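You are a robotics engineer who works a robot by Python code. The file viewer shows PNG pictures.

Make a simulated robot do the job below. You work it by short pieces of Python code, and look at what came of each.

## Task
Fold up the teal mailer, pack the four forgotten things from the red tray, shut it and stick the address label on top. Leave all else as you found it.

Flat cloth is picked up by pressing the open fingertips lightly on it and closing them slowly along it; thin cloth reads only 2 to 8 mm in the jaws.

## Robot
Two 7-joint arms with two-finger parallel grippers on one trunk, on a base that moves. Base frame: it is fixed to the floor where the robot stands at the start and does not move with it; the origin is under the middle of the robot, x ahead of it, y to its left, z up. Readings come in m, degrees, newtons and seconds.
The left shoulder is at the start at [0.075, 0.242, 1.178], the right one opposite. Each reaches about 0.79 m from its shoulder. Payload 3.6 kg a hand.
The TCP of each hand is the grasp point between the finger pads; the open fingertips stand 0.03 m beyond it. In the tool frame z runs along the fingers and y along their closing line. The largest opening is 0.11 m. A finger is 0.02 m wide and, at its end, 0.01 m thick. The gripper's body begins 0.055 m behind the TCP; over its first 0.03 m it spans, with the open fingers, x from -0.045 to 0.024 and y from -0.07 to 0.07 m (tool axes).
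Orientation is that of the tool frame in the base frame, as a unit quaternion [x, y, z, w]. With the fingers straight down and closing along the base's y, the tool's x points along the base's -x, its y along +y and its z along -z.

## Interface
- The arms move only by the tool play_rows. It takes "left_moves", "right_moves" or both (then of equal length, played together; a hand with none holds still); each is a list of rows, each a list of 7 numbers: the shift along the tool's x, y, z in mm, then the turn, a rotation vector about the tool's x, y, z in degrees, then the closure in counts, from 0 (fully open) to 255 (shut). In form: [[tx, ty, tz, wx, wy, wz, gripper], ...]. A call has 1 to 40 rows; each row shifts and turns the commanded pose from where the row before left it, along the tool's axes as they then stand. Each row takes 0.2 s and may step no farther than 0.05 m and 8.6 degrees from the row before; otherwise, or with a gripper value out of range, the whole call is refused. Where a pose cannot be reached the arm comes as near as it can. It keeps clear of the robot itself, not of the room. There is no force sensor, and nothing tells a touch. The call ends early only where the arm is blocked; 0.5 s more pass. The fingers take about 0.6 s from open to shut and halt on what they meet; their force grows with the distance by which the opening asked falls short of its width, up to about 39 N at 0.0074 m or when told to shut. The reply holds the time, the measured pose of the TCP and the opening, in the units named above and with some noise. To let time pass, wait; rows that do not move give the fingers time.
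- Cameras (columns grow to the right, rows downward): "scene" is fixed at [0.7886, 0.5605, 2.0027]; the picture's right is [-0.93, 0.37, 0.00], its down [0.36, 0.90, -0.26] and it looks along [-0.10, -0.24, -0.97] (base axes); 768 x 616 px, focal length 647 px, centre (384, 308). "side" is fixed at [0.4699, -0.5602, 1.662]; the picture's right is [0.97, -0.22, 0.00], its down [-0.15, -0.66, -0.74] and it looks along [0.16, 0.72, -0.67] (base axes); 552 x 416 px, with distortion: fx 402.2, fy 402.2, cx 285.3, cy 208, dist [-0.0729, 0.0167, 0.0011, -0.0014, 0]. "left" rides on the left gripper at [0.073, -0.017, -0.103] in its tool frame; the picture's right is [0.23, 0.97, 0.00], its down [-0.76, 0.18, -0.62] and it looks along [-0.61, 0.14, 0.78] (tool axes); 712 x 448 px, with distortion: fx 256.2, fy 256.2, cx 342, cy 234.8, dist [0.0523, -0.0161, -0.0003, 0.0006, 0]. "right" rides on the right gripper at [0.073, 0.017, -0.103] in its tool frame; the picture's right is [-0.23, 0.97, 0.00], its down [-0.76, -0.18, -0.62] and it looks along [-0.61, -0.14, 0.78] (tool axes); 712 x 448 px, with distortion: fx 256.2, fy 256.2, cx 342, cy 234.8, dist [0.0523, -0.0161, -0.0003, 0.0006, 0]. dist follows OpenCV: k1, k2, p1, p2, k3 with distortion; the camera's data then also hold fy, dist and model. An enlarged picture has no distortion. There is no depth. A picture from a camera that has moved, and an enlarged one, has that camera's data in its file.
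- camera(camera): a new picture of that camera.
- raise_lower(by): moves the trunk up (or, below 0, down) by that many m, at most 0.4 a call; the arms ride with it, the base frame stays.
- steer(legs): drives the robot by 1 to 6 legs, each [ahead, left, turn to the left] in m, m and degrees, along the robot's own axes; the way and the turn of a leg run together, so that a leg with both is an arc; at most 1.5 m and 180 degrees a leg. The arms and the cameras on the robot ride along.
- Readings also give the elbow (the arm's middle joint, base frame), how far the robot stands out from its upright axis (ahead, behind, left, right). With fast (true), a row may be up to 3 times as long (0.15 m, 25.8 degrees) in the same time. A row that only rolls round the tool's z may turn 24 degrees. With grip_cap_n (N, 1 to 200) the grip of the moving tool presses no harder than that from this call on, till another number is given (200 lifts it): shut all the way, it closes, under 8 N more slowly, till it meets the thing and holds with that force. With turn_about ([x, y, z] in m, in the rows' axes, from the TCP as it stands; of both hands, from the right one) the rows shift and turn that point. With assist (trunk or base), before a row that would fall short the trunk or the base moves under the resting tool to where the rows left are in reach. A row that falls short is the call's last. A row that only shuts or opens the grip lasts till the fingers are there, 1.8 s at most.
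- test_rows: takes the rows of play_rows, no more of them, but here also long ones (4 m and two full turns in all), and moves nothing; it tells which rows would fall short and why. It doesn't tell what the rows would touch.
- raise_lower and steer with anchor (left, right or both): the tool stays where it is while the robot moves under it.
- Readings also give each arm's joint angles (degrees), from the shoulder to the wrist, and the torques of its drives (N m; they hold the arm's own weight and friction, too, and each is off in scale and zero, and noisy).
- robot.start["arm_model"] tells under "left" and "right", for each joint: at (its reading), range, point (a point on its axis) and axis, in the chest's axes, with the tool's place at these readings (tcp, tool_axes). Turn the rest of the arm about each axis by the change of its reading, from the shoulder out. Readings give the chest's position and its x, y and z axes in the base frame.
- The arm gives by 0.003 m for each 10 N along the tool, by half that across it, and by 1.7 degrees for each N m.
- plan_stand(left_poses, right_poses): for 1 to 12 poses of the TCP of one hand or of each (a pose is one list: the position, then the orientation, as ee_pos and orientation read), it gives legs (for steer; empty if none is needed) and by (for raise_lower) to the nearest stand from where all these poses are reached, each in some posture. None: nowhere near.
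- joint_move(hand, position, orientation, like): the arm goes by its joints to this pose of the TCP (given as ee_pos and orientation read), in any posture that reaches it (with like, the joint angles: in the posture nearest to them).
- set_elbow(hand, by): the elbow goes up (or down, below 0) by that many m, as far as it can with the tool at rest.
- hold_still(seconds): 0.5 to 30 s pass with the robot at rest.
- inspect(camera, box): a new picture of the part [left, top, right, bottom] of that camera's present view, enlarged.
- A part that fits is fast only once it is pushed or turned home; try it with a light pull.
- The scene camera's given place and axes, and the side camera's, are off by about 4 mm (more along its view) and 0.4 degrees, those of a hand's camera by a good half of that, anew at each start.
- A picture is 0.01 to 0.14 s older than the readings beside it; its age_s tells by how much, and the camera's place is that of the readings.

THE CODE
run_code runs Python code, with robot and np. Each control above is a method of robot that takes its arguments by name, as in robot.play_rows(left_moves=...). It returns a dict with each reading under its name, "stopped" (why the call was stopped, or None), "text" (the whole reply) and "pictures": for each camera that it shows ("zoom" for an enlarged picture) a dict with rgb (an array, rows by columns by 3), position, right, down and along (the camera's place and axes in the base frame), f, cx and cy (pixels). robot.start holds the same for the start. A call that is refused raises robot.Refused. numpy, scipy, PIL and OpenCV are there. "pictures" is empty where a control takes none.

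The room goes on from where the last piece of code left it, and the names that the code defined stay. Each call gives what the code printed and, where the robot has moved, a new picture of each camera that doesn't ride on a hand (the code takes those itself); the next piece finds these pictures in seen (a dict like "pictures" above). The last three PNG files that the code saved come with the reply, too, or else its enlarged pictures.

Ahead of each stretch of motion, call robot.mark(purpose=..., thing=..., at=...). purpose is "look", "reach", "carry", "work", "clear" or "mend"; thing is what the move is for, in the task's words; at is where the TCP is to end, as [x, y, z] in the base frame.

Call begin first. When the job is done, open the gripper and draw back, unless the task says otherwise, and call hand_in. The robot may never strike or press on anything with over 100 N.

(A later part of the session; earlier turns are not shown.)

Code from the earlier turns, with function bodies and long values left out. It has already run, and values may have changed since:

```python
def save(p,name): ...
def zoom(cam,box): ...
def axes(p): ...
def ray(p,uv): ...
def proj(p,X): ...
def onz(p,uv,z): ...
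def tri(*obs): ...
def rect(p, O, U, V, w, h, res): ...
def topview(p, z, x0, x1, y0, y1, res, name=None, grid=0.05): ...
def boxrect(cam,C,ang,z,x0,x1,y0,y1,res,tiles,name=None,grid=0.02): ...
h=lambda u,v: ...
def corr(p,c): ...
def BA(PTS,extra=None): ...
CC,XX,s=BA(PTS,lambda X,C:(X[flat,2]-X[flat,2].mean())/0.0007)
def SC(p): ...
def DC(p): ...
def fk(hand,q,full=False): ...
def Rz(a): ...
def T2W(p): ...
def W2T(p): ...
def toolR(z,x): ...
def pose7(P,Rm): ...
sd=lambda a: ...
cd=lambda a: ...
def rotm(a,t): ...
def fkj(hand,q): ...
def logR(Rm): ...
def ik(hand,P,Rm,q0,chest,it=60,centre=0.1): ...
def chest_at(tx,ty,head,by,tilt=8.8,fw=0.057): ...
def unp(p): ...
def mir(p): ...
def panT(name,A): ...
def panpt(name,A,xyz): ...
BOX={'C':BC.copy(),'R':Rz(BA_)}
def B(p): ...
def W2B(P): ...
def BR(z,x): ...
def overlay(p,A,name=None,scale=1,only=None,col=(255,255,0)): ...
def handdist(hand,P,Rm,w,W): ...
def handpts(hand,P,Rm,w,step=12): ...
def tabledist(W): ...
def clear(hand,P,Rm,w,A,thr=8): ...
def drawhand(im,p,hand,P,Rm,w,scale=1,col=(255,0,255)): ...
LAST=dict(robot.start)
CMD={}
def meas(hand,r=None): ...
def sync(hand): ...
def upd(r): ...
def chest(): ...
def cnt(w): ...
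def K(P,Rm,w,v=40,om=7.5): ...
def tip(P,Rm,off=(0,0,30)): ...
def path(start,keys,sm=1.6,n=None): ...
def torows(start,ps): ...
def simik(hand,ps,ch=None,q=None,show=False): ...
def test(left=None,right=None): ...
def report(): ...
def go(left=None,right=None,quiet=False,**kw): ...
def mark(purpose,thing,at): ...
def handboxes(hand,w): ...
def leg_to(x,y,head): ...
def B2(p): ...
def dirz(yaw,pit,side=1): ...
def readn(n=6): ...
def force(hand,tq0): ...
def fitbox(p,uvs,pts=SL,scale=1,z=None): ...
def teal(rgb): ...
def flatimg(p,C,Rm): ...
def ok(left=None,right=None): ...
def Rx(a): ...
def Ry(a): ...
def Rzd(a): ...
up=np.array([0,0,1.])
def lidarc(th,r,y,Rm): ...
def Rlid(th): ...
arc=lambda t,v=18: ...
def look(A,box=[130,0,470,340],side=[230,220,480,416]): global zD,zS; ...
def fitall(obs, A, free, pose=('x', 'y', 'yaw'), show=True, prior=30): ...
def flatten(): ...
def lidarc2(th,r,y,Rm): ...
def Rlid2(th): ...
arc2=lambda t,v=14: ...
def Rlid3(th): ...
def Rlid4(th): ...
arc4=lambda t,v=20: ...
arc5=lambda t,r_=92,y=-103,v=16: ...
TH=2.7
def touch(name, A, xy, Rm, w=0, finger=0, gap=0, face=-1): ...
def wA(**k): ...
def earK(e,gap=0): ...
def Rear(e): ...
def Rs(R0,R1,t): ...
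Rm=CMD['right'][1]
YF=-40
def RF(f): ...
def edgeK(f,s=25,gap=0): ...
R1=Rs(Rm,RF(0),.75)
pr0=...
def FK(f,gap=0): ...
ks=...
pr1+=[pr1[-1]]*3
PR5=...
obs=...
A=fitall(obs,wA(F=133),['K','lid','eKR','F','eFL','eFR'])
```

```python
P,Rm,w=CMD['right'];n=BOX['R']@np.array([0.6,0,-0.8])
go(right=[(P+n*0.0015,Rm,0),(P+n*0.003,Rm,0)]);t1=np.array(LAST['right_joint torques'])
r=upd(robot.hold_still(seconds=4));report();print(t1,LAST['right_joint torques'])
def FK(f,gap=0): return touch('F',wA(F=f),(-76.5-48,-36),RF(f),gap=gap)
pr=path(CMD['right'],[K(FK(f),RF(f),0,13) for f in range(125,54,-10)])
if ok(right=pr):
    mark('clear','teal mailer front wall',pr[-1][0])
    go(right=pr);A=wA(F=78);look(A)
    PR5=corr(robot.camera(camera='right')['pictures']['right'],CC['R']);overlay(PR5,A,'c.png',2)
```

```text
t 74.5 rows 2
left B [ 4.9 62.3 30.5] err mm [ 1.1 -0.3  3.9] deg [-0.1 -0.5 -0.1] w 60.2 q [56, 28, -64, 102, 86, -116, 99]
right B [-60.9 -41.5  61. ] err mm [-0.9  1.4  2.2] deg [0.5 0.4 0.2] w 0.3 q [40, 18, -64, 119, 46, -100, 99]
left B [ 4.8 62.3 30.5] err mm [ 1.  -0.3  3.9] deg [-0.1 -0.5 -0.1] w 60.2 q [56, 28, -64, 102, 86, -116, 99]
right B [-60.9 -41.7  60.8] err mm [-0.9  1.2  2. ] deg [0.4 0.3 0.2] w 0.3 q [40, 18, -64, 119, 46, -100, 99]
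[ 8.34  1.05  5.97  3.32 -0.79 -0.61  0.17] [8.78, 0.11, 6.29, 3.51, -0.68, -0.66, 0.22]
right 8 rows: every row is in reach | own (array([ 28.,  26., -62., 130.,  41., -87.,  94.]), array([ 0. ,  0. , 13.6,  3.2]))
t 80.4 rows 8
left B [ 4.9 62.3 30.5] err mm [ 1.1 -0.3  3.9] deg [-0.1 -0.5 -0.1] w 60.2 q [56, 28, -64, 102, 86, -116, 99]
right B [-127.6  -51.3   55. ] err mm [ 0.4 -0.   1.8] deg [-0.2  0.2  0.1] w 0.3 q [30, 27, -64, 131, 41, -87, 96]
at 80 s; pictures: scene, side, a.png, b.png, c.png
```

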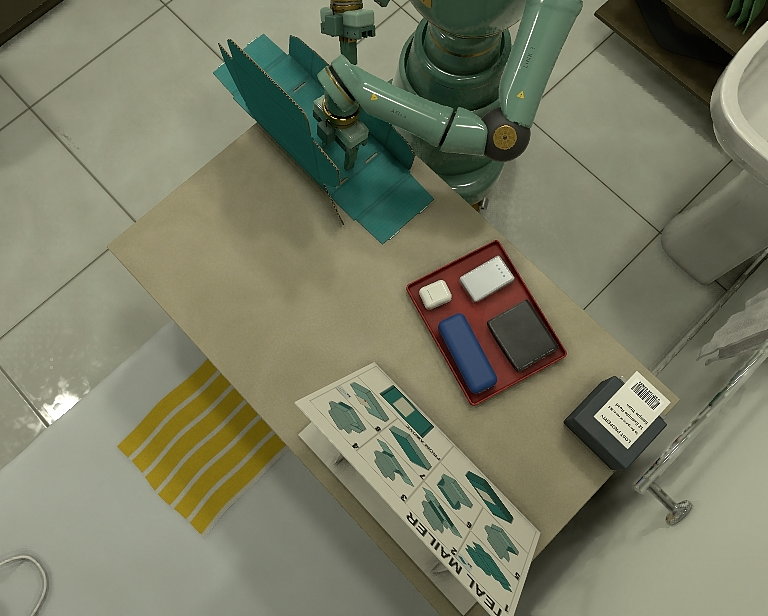

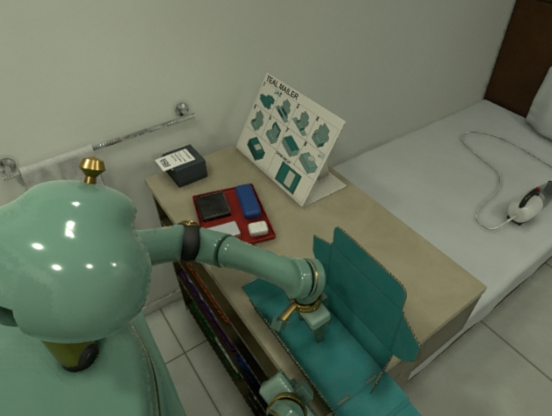

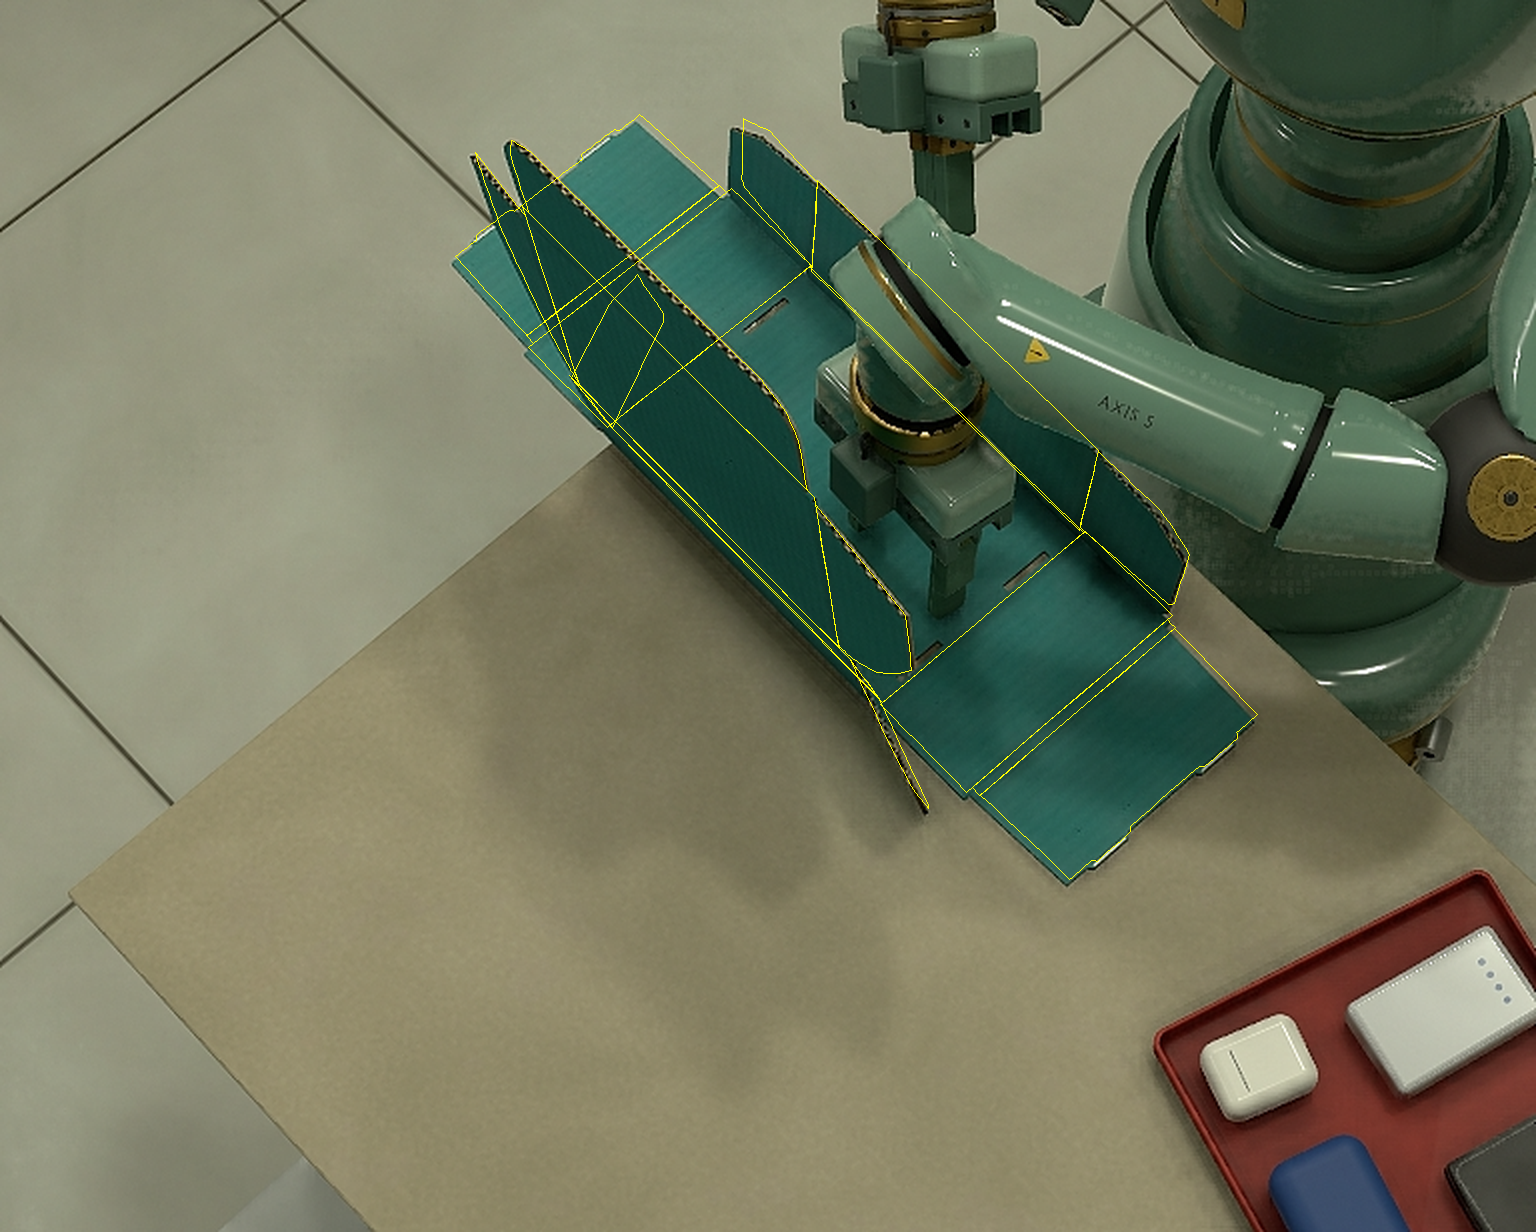

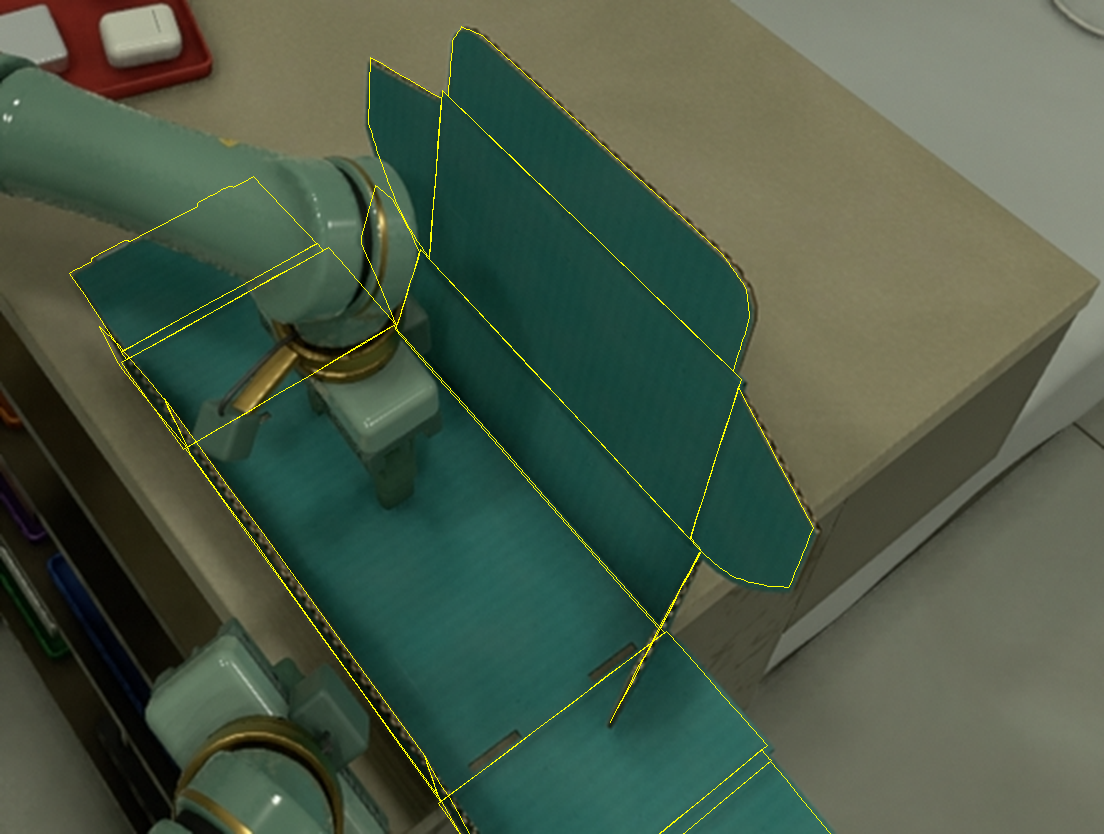

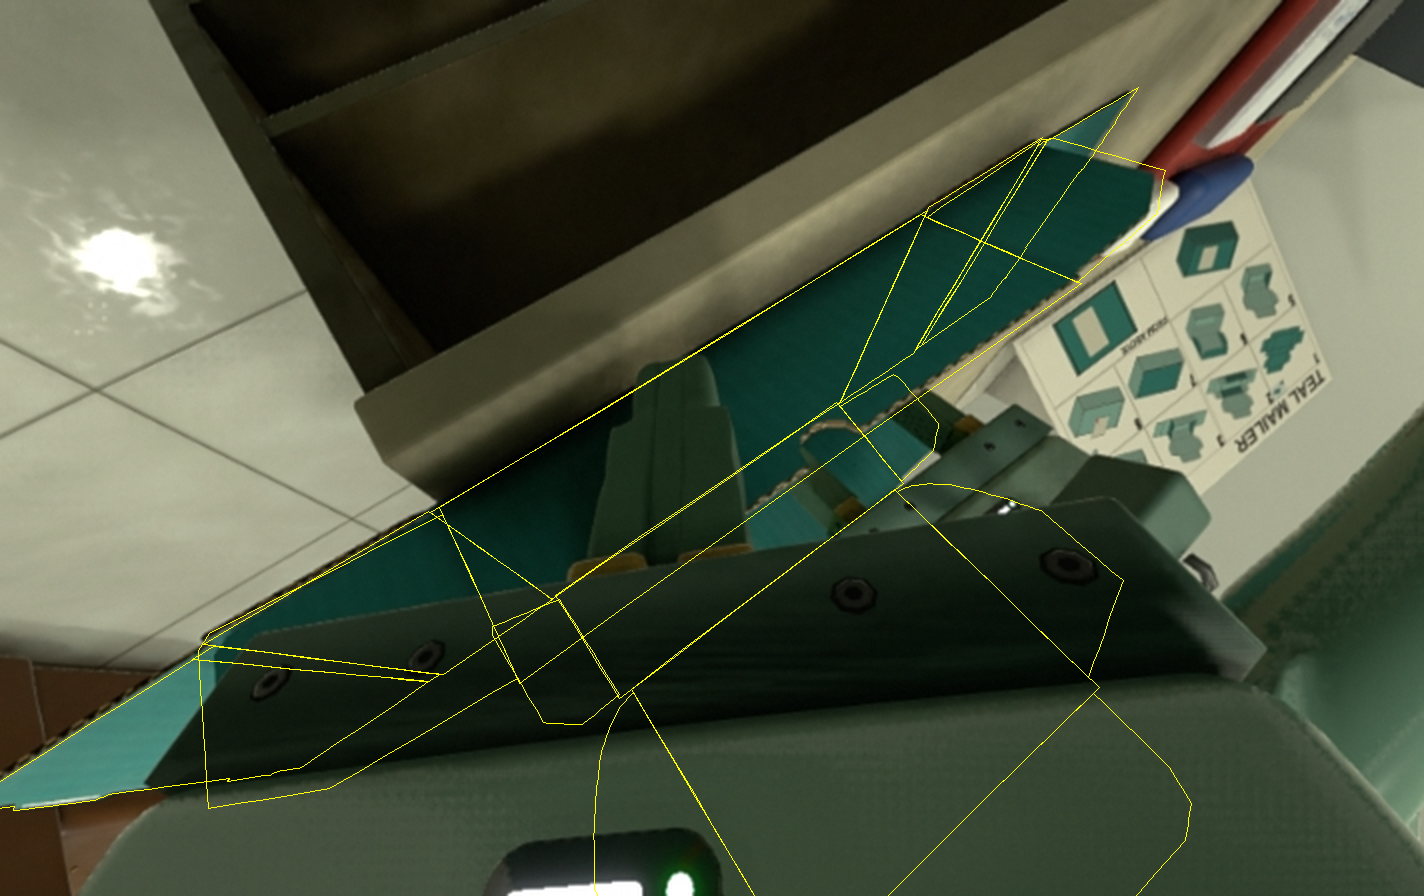

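```python
obs=[(zS,2,'iR',(-71,-265.5),(636,122)),(zS,2,'iR',(71,-265.5),(452,264)),(zS,2,'iL',(71,265.5),(1067,884)),(zS,2,'iL',(-71,265.5),(1254,720)),(zS,2,'oR',(78,-189.5),(524,354)),(zS,2,'base',(-41,-112),(765,317)),(zS,2,'base',(-41,112),(1025,571)),
(zD,2,'iL',(-71,265.5),(74,277)),(zD,2,'oR',(78,-189.5),(773,751)),(zD,2,'base',(-41,-112),(495,750)),(zD,2,'base',(41,-112),(613,662)),
(zS,2,'wR',(269,-169,-1),(473,158)),(zS,2,'wL',(269,169,-1),(909,618)),(zS,2,'lid',(297.5,107,-1),(812,497)),(zD,2,'lid',(297.5,-107,-1),(745,383)),(zD,2,'wR',(269,-169,-1),(818,528)),(zD,2,'eKR',(84,-187,-1),(611,725)),(zD,2,'eKR',(146,-115,-1),(700,562)),
(zS,2,'eFR',(-130,-187,-1),(733,129)),(zS,2,'eFL',(-130,187,-1),(1189,556)),(zS,2,'F',(-147.5,-115,-1),(818,185)),(zS,2,'F',(-147.5,115,-1),(1100,452)),(PR5,2,'F',(-147.5,-11,-1),(806,472)),(PR5,2,'F',(-147.5,11,-1),(862,432)),(PR5,2,'eFL',(-130,187,-TH),(1150,178)),(PR5,2,'iL',(-71,265.5),(1137,90))]
A=fitall(obs,A,['K','lid','eKR','F','eFL','eFR'])
sync('right')
F0=A['F']
def ReF(e): return BR(dirz(np.interp(e,[0,120],[26,10]),np.interp(e,[0,120],[48,44])),[-1,0,0])
def AeF(e): return wA(eFR=e,F=np.interp(e,[20,100],[F0,90]))
def eFK(e,gap=0): return touch('eFR',AeF(e),(-76.5-24,-115-50),ReF(e),gap=gap)
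es=list(range(0,131,13))+[142]
for e in es: print(e,W2B(eFK(e)+ReF(e)[:,2]*.03).round(),clear('right',eFK(e),ReF(e),0,AeF(e),12))
pr0=path(CMD['right'],[K(eFK(0,12),ReF(0),0,30)])
for i,p in enumerate(pr0):
    c=clear('right',*p,A,10)
    if c:print('R0',i,c)
pr1=path(CMD['right'],[K(eFK(0,14),ReF(0),0,30)]+[K(eFK(e),ReF(e),0,15) for e in es]);pr1+=[pr1[-1]]*9
pr2=path(pr1[-1],[K(eFK(110),ReF(142),0,15),K(tip(B([-25,-180,32]),ReF(142)),ReF(142),0,22)])
print(ok(right=pr1+pr2))
```

```text
pose {'x': 3.1, 'y': 0.9, 'yaw': 0.1} {'K': 83.9, 'wR': 11.0, 'lid': 7.0, 'eKL': -19.0, 'eKR': 69.5, 'F': 75.6, 'eFL': 0.7, 'eFR': 0.3} T [0.1087 0.1113 0.803 ] yaw 21.3 
res [[-2.0, -4.0], [-2.0, -4.0], [-1.0, -2.0], [-0.0, -3.0], [-1.0, -3.0], [0.0, -4.0], [1.0, -4.0], [-0.0, -5.0], [-1.0, -10.0], [-1.0, -3.0], [-0.0, -5.0], [-0.0, -6.0], [-3.0, -3.0], [1.0, 0.0], [-1.0, -6.0], [-2.0, -2.0], [0.0, -0.0], [-1.0, -7.0], [-2.0, -4.0], [-6.0, 2.0], [-0.0, -4.0], [-1.0, -3.0], [4.0, -1.0], [-0.0, 2.0], [8.0, -0.0], [-3.0, 4.0]]
0 [ -95. -165.   19.] ['eFR/f+ 3']
13 [ -85. -167.   22.] ['eFR/f+ 4']
26 [ -73. -166.   25.] ['eFR/f+ 3']
39 [ -61. -163.   27.] ['eFR/f+ 4']
52 [ -49. -156.   28.] ['eFR/f+ 5']
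65 [ -39. -147.   27.] ['eFR/f+ 4']
78 [ -31. -135.   26.] ['eFR/f+ 4']
91 [ -27. -124.   25.] ['eFR/f+ 4']
104 [ -25. -115.   23.] ['eFR/f+ 4']
117 [ -26. -104.   23.] ['eFR/f+ 4']
130 [-29. -94.  23.] ['eFR/f+ 4']
142 [-35. -84.  23.] ['eFR/f+ 4']
right 32 rows: every row is in reach | own (array([ 42.,  47., -50., 104., 106., -68.,  53.]), array([ 0. ,  0. , 12.2,  6.8]))
True
at 80 s; pictures: scene, side
```

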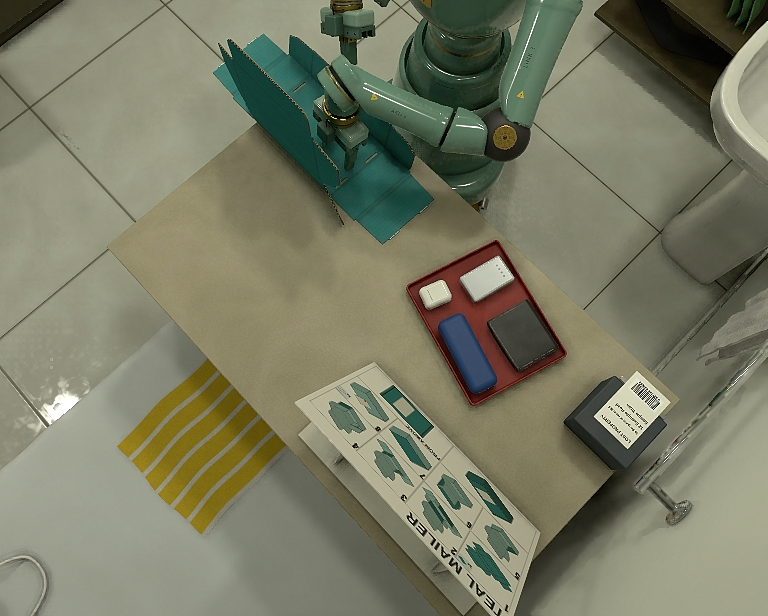

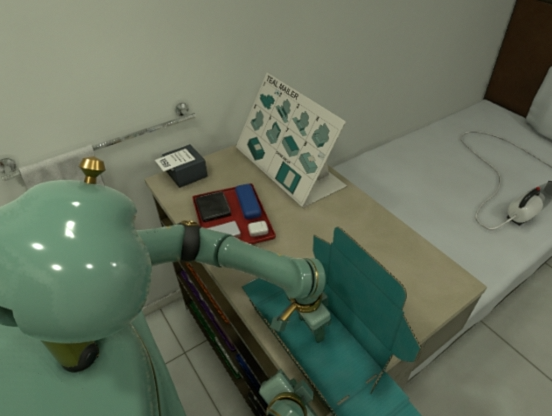

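```python
es=list(range(0,131,13))+[146]
pr1=path(CMD['right'],[K(eFK(0,16),ReF(0),0,30)]+[K(eFK(e),ReF(e),0,15) for e in es]);pr1+=[pr1[-1]]*2
pr2=path(pr1[-1],[K(eFK(110),ReF(142),0,15),K(tip(B([-20,-185,32]),ReF(142)),ReF(142),0,22)])
if ok(right=pr1+pr2):
    mark('work','teal mailer right front ear',pr1[-1][0])
    go(right=pr1+pr2);A=wA(eFR=80);look(A)
    PR5=corr(robot.camera(camera='right')['pictures']['right'],CC['R']);overlay(PR5,A,'c.png',2)
```

```text
right 27 rows: every row is in reach | own (array([ 43.,  47., -49., 102., 107., -69.,  52.]), array([ 0. ,  0. , 12. ,  6.6]))
t 86.3 rows 27
left B [ 1.7 62.6 30.5] err mm [ 1.  -0.3  3.9] deg [-0.1 -0.5 -0.1] w 60.2 q [56, 28, -64, 102, 86, -116, 99]
right B [ -25.8 -207.6   52.7] err mm [-2.1 -1.3 -0.1] deg [ 0.1 -0.  -0.2] w 0.3 q [45, 49, -54, 103, 108, -65, 51]
at 86 s; pictures: scene, side, a.png, b.png, c.png
```

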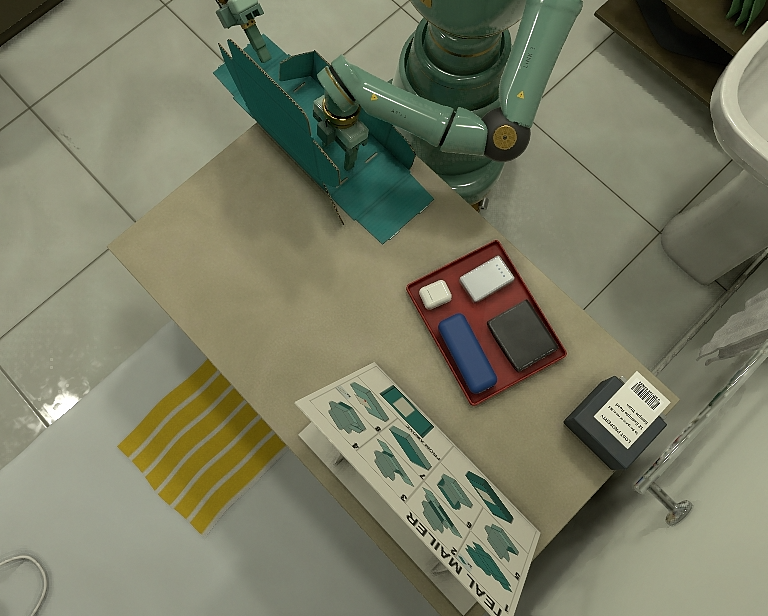

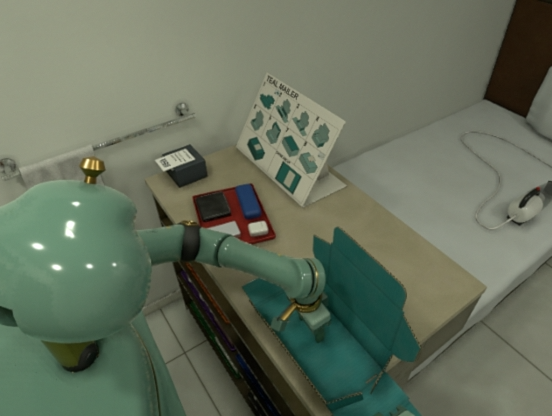

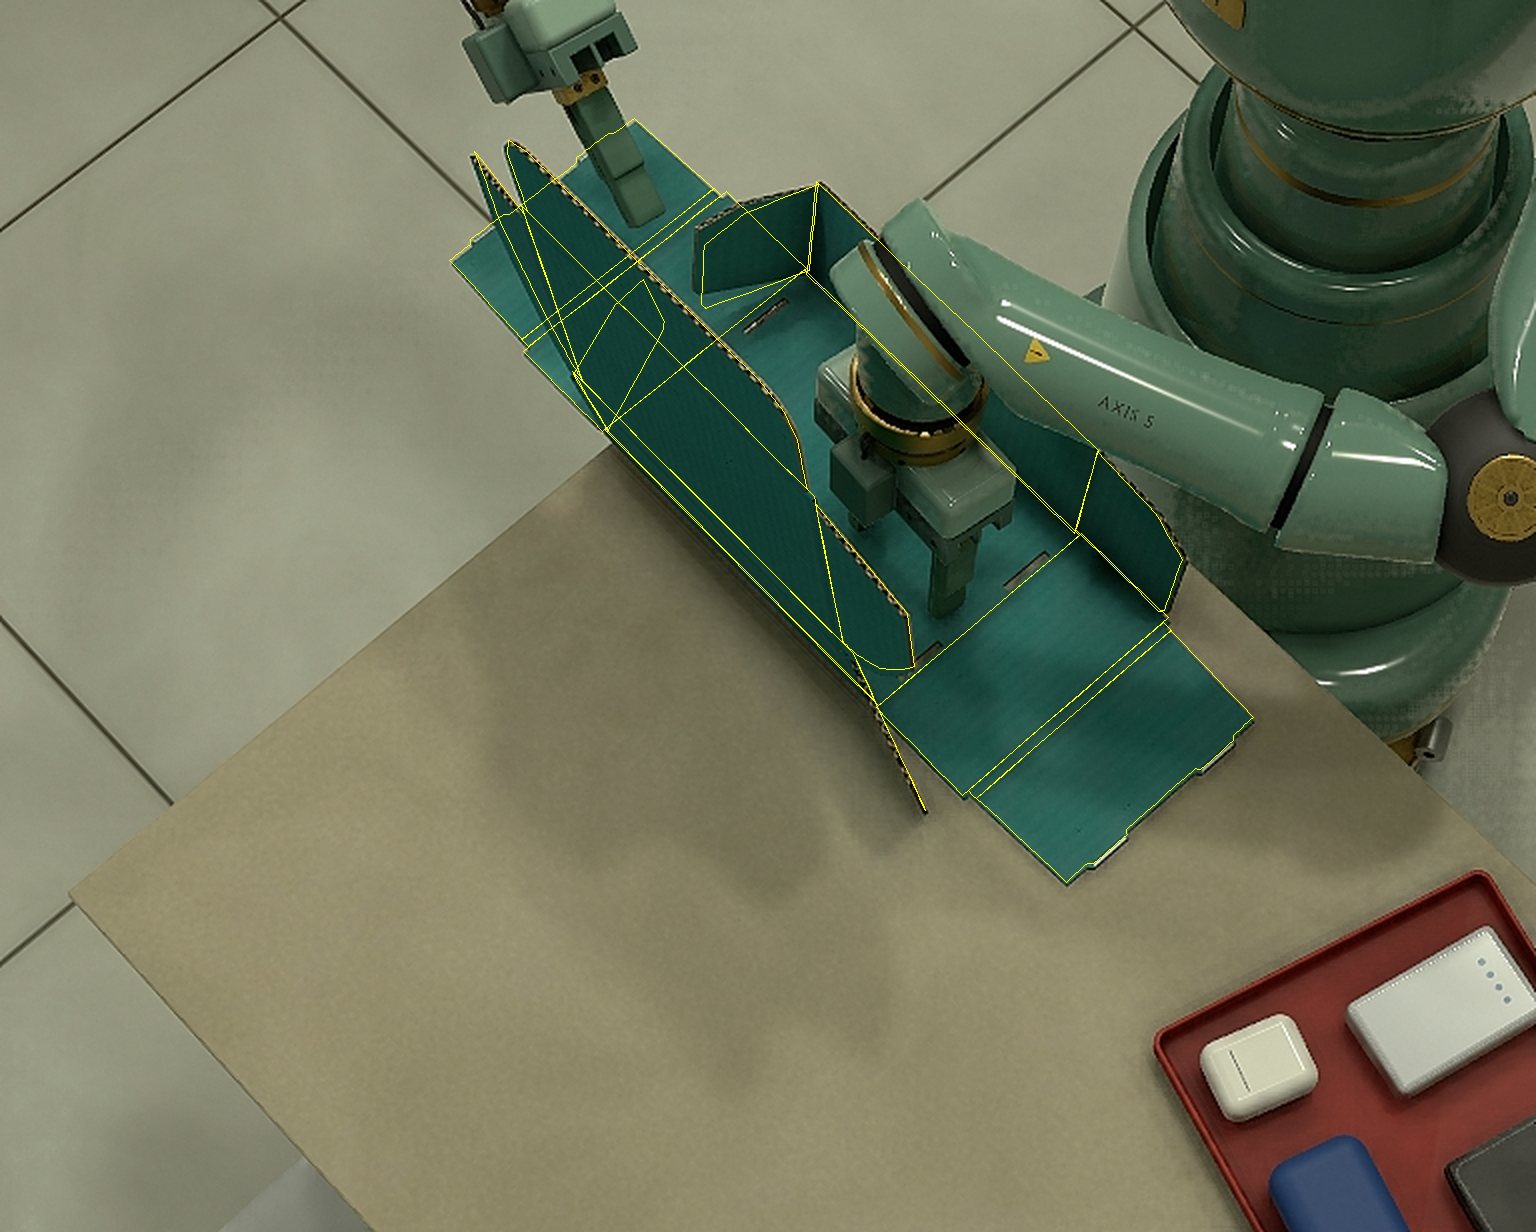

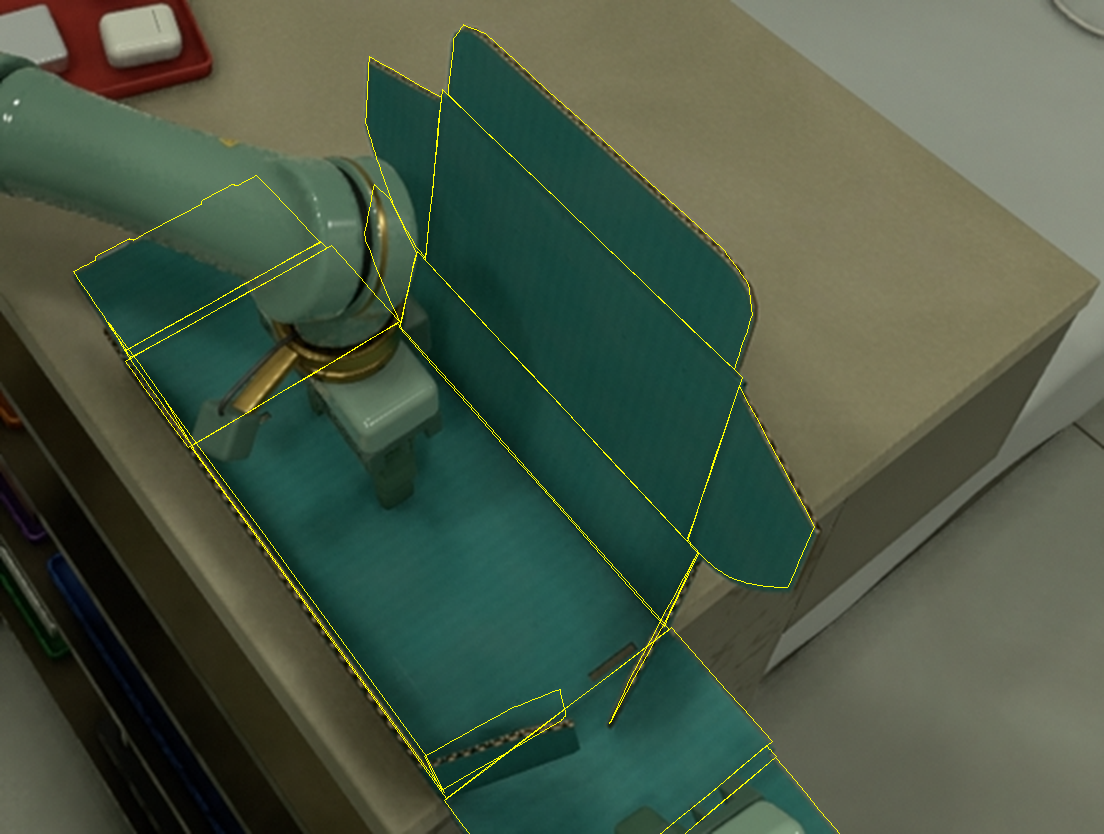

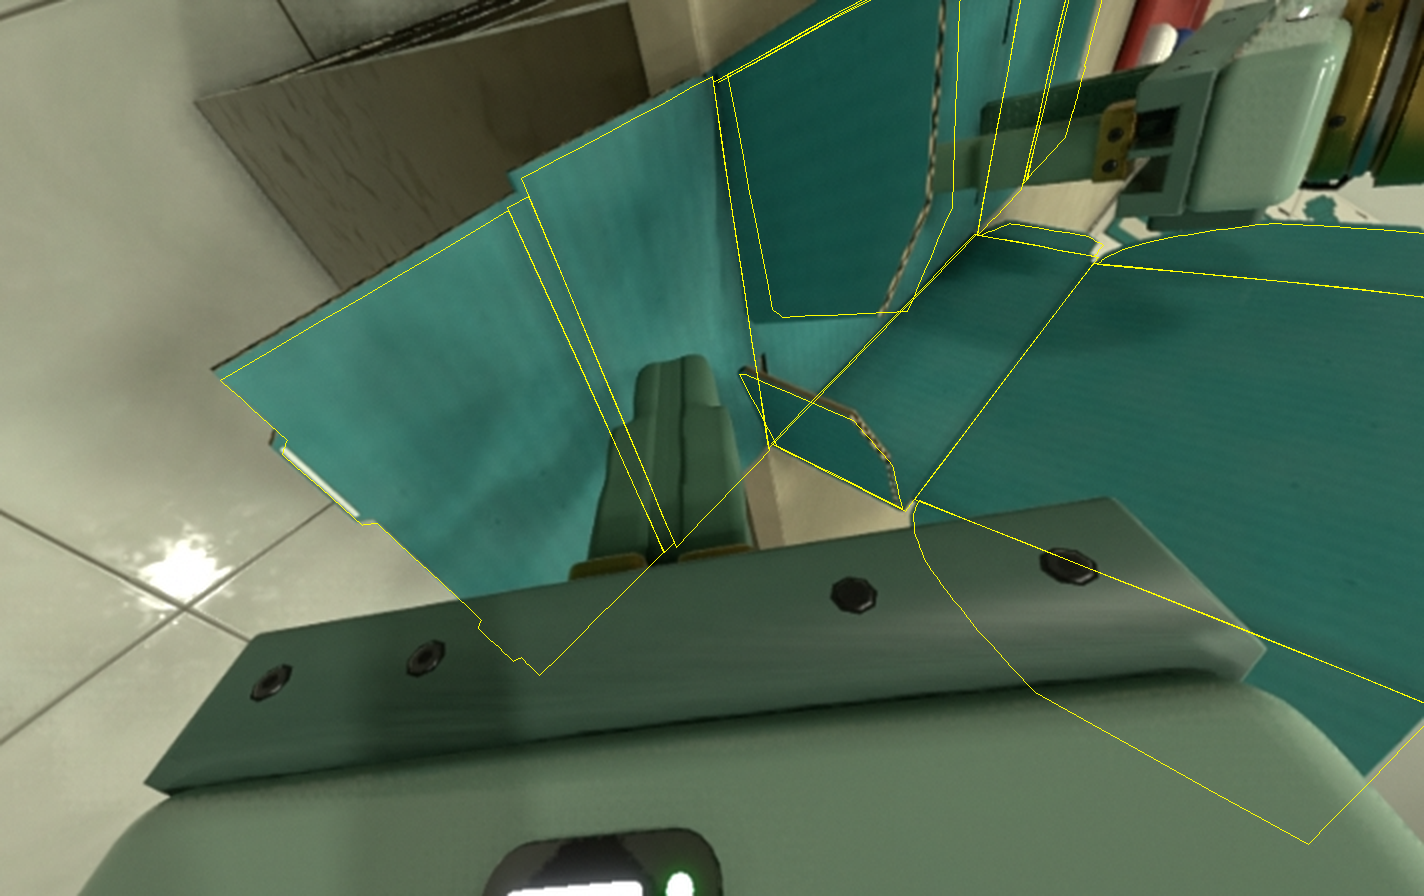

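```python
A=wA(eFR=70)
def Rside(pit,sg=-1): return BR([0,-sg*cd(pit),-sd(pit)],[-1,0,0])
XS=-8
def sideA(o,ph,s='R'): return wA(**{'o'+s:o,'s'+s:ph/2,'i'+s:ph/2})
def edgeS(o,pit,w,s_=20,gap=0,s='R',xs=None):
    sg=-1 if s=='R' else 1;Rm_=Rside(pit,sg)
    return B(panpt('i'+s,sideA(o,0,s),[XS if xs is None else xs,265.5*sg,-TH])[0])-Rm_@np.array([0,-sg*(w/2+10+gap),30-s_])/1000,Rm_,w
def faceS(o,ph,pit,w,d=48,gap=0,s='R',xs=None):
    sg=-1 if s=='R' else 1;Rm_=Rside(pit,sg)
    return touch('i'+s,sideA(o,ph,s),(XS if xs is None else xs,sg*(196+d)),Rm_,w,finger=-sg,gap=gap),Rm_,w
st1=[(o,0,edgeS(o,42,0,21)) for o in (0,10,20,30,40)]+[(o,0,faceS(o,0,p,w,50)) for o,p,w in ((52,42,0),(62,45,0),(72,50,10),(82,56,25),(91,60,40))]
st2=[(91,ph,faceS(91,ph,p,w,49)) for ph,p,w in ((15,66,55),(30,72,60),(45,78,60),(60,84,60),(75,90,60),(90,90,60))]
for o,ph,(P,Rm,w) in st1+st2:
    print(o,ph,W2B(P).round(),clear('right',P,Rm,w,sideA(o,ph),10),min(handdist('left',*meas('left'),60,handpts('right',P,Rm,w)).values()).round())
sync('right');Rm=Rside(42)
pr0=path(CMD['right'],[K(tip(B([XS,-280,22]),Rm),Rm,0,30),K(tip(B([XS,-290,-15]),Rm),Rm,0,20),K(*edgeS(0,42,0,24,5),14)])
for i,p in enumerate(pr0):
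    c=clear('right',*p,A,10)
    if c:print('R0',i,c)
pr1=path(pr0[-1],[K(*k,16) for _,_,k in st1+st2])
print(ok(right=pr0+pr1))
```

```text
0 0 [  -8. -279.   -4.] ['iR/f+ 2'] 269.0
10 0 [  -8. -277.   22.] ['iR/f+ 2'] 259.0
20 0 [  -8. -271.   46.] ['iR/f+ 3'] 246.0
30 0 [  -8. -260.   70.] ['iR/f+ 3'] 231.0
40 0 [  -8. -246.   91.] ['iR/f+ 3'] 215.0
52 0 [  -8. -228.  112.] ['iR/f+ 3'] 197.0
62 0 [  -8. -209.  127.] ['iR/f+ 3'] 179.0
72 0 [  -8. -191.  135.] ['iR/f+ 3'] 158.0
82 0 [  -8. -173.  140.] ['iR/f+ 3'] 136.0
91 0 [  -8. -159.  141.] ['iR/f+ 3'] 116.0
91 15 [  -8. -150.  140.] ['iR/f+ 3'] 102.0
91 30 [  -8. -137.  139.] ['iR/f+ 3'] 88.0
91 45 [  -8. -123.  136.] ['iR/f+ 3'] 76.0
91 60 [  -8. -110.  130.] ['iR/f+ 4'] 63.0
91 75 [  -8. -101.  121.] ['iR/f+ 3'] 47.0
91 90 [ -8. -98. 106.] ['iR/f+ 3'] 36.0
R0 8 ['iR/f+ 8']
R0 9 ['iR/r+ 4']
right 31 rows: every row is in reach | own (array([  85.,   17.,  -87.,   92.,  112., -109.,  107.]), array([ 0. ,  0. , 33.5,  6.8]))
True
at 86 s; pictures: scene, side
```

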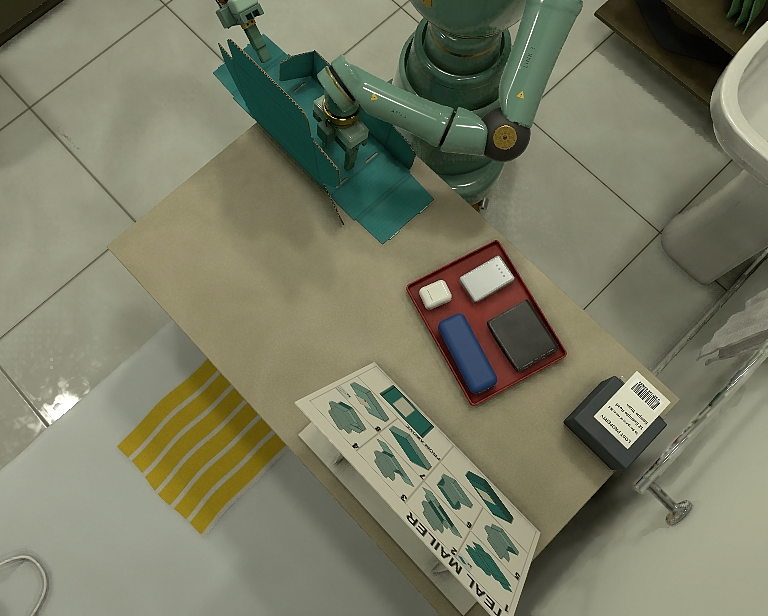

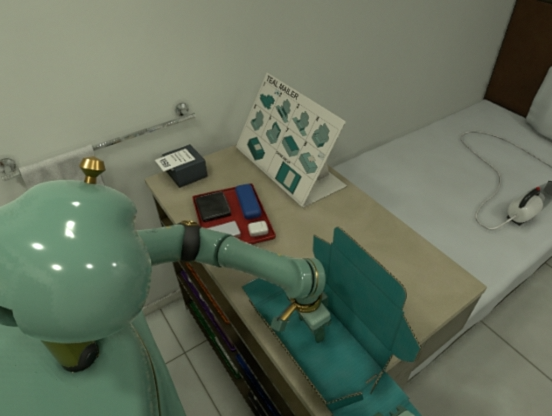

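```python
pr0=path(CMD['right'],[K(tip(B([XS,-280,22]),Rm),Rm,0,30),K(tip(B([XS,-290,-12]),Rm),Rm,0,20),K(*edgeS(0,42,0,21,6),14)])
Pl,Rl_,w=CMD['left'];pl=[(Pl-0.0015*up,Rl_,w)]
def rcam(A,name='c.png',hand='right'):
    p=corr(robot.camera(camera=hand)['pictures'][hand],CC['R' if hand=='right' else 'L']);overlay(p,A,name,2);return p
if ok(right=pr0):
    mark('reach','teal mailer right side wall',pr0[-1][0])
    go(pl,pr0);PR5=rcam(A)
    zD=DC(zoom('side',[350,290,442,416]));overlay(zD,A,'b.png',2)
```

```text
right 10 rows: every row is in reach | own (array([ 39.,  41., -40.,  78., 123., -87.,  31.]), array([ 0. ,  0. , 33.6,  6.7]))
t 88.7 rows 10
left B [ 1.7 62.6 30.5] err mm [ 1.  -0.3  5.4] deg [-0.1 -0.5 -0.1] w 60.2 q [56, 28, -64, 102, 86, -116, 99]
right B [  -6.8 -282.2   -9.8] err mm [ 1.2  0.7 -1.2] deg [0.1 0.2 0.1] w 0.3 q [44, 45, -51, 77, 128, -80, 27]
at 89 s; pictures: scene, side, c.png, b.png
```

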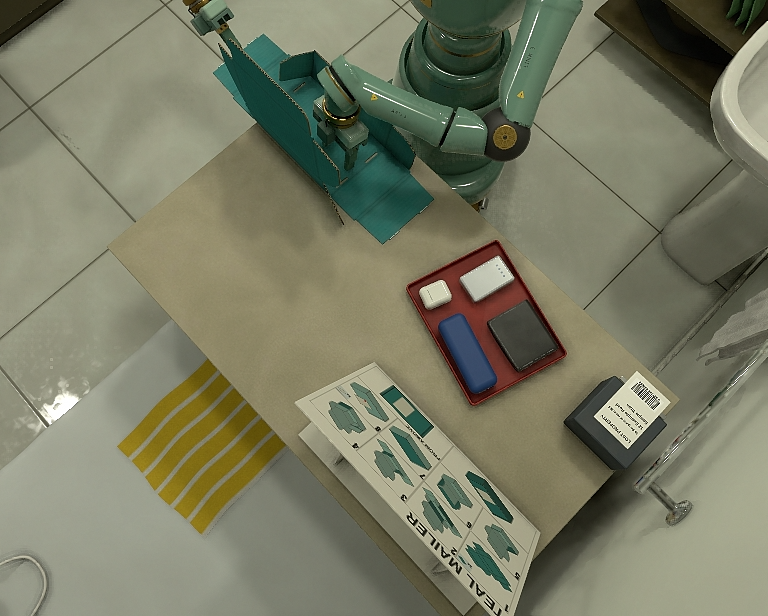

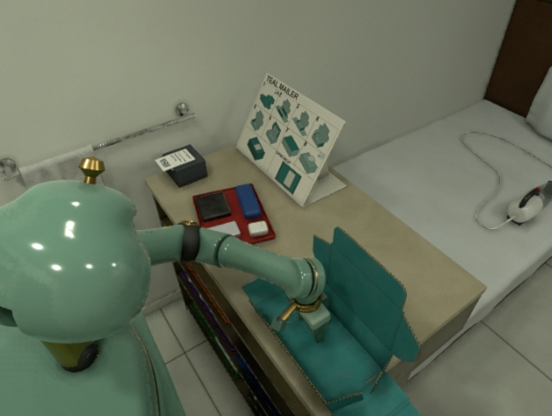

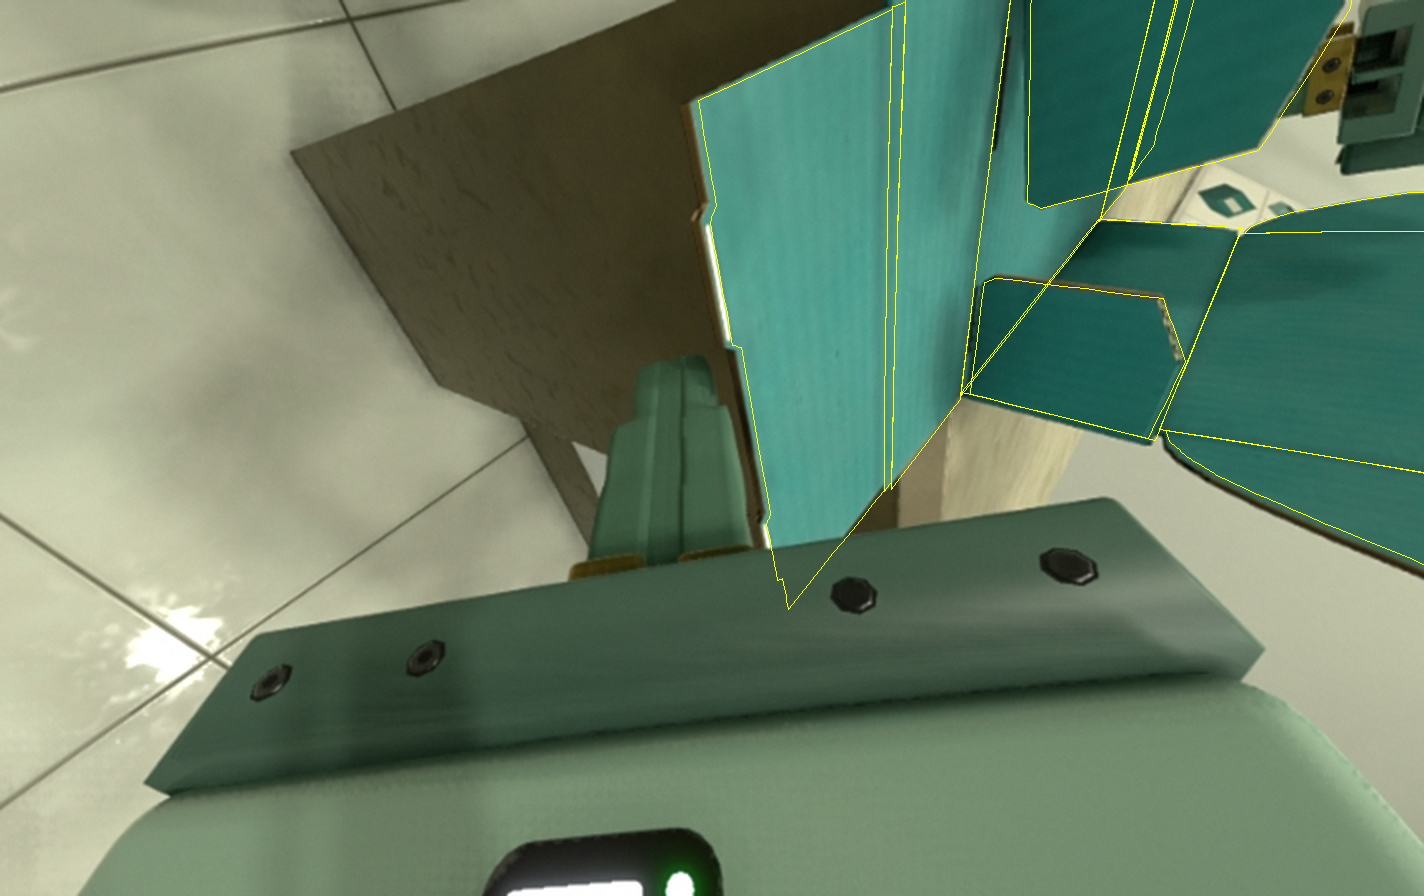

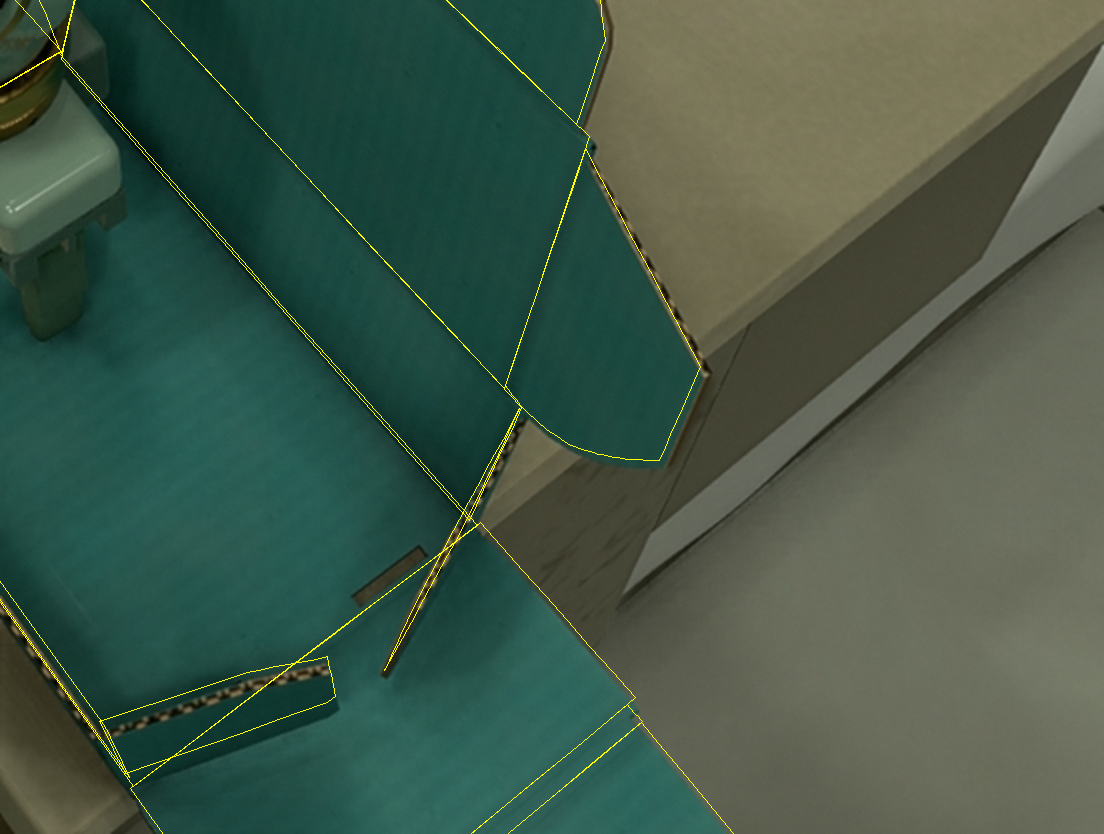

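```python
sync('right')
ks=[K(*edgeS(0,42,0,20,1),8)]+[K(*edgeS(o,42,0,19),18) for o in (10,20,30,40)]+[K(*faceS(54,0,42,0,51),18)]
pr=path(CMD['right'],ks)
if ok(right=pr):
    mark('work','teal mailer right side wall',B([XS,-114,52]))
    go(right=pr);A2=sideA(54,0);look(A2,side=[300,270,480,416]);PR5=rcam(A2)
```

```text
right 10 rows: every row is in reach | own (array([ 49.,  45., -44.,  97., 125., -87.,  55.]), array([ 0. ,  0. , 36.6,  3.5]))
t 91.2 rows 10
left B [ 1.7 62.6 30.5] err mm [ 1.  -0.3  5.4] deg [-0.1 -0.5 -0.1] w 60.2 q [56, 28, -64, 102, 86, -116, 99]
right B [  -9.9 -226.2  116.4] err mm [-1.9 -1.3  0.5] deg [-0.1  0.1  0. ] w 0.3 q [55, 49, -53, 98, 127, -80, 52]
at 91 s; pictures: scene, side, a.png, b.png, c.png
```

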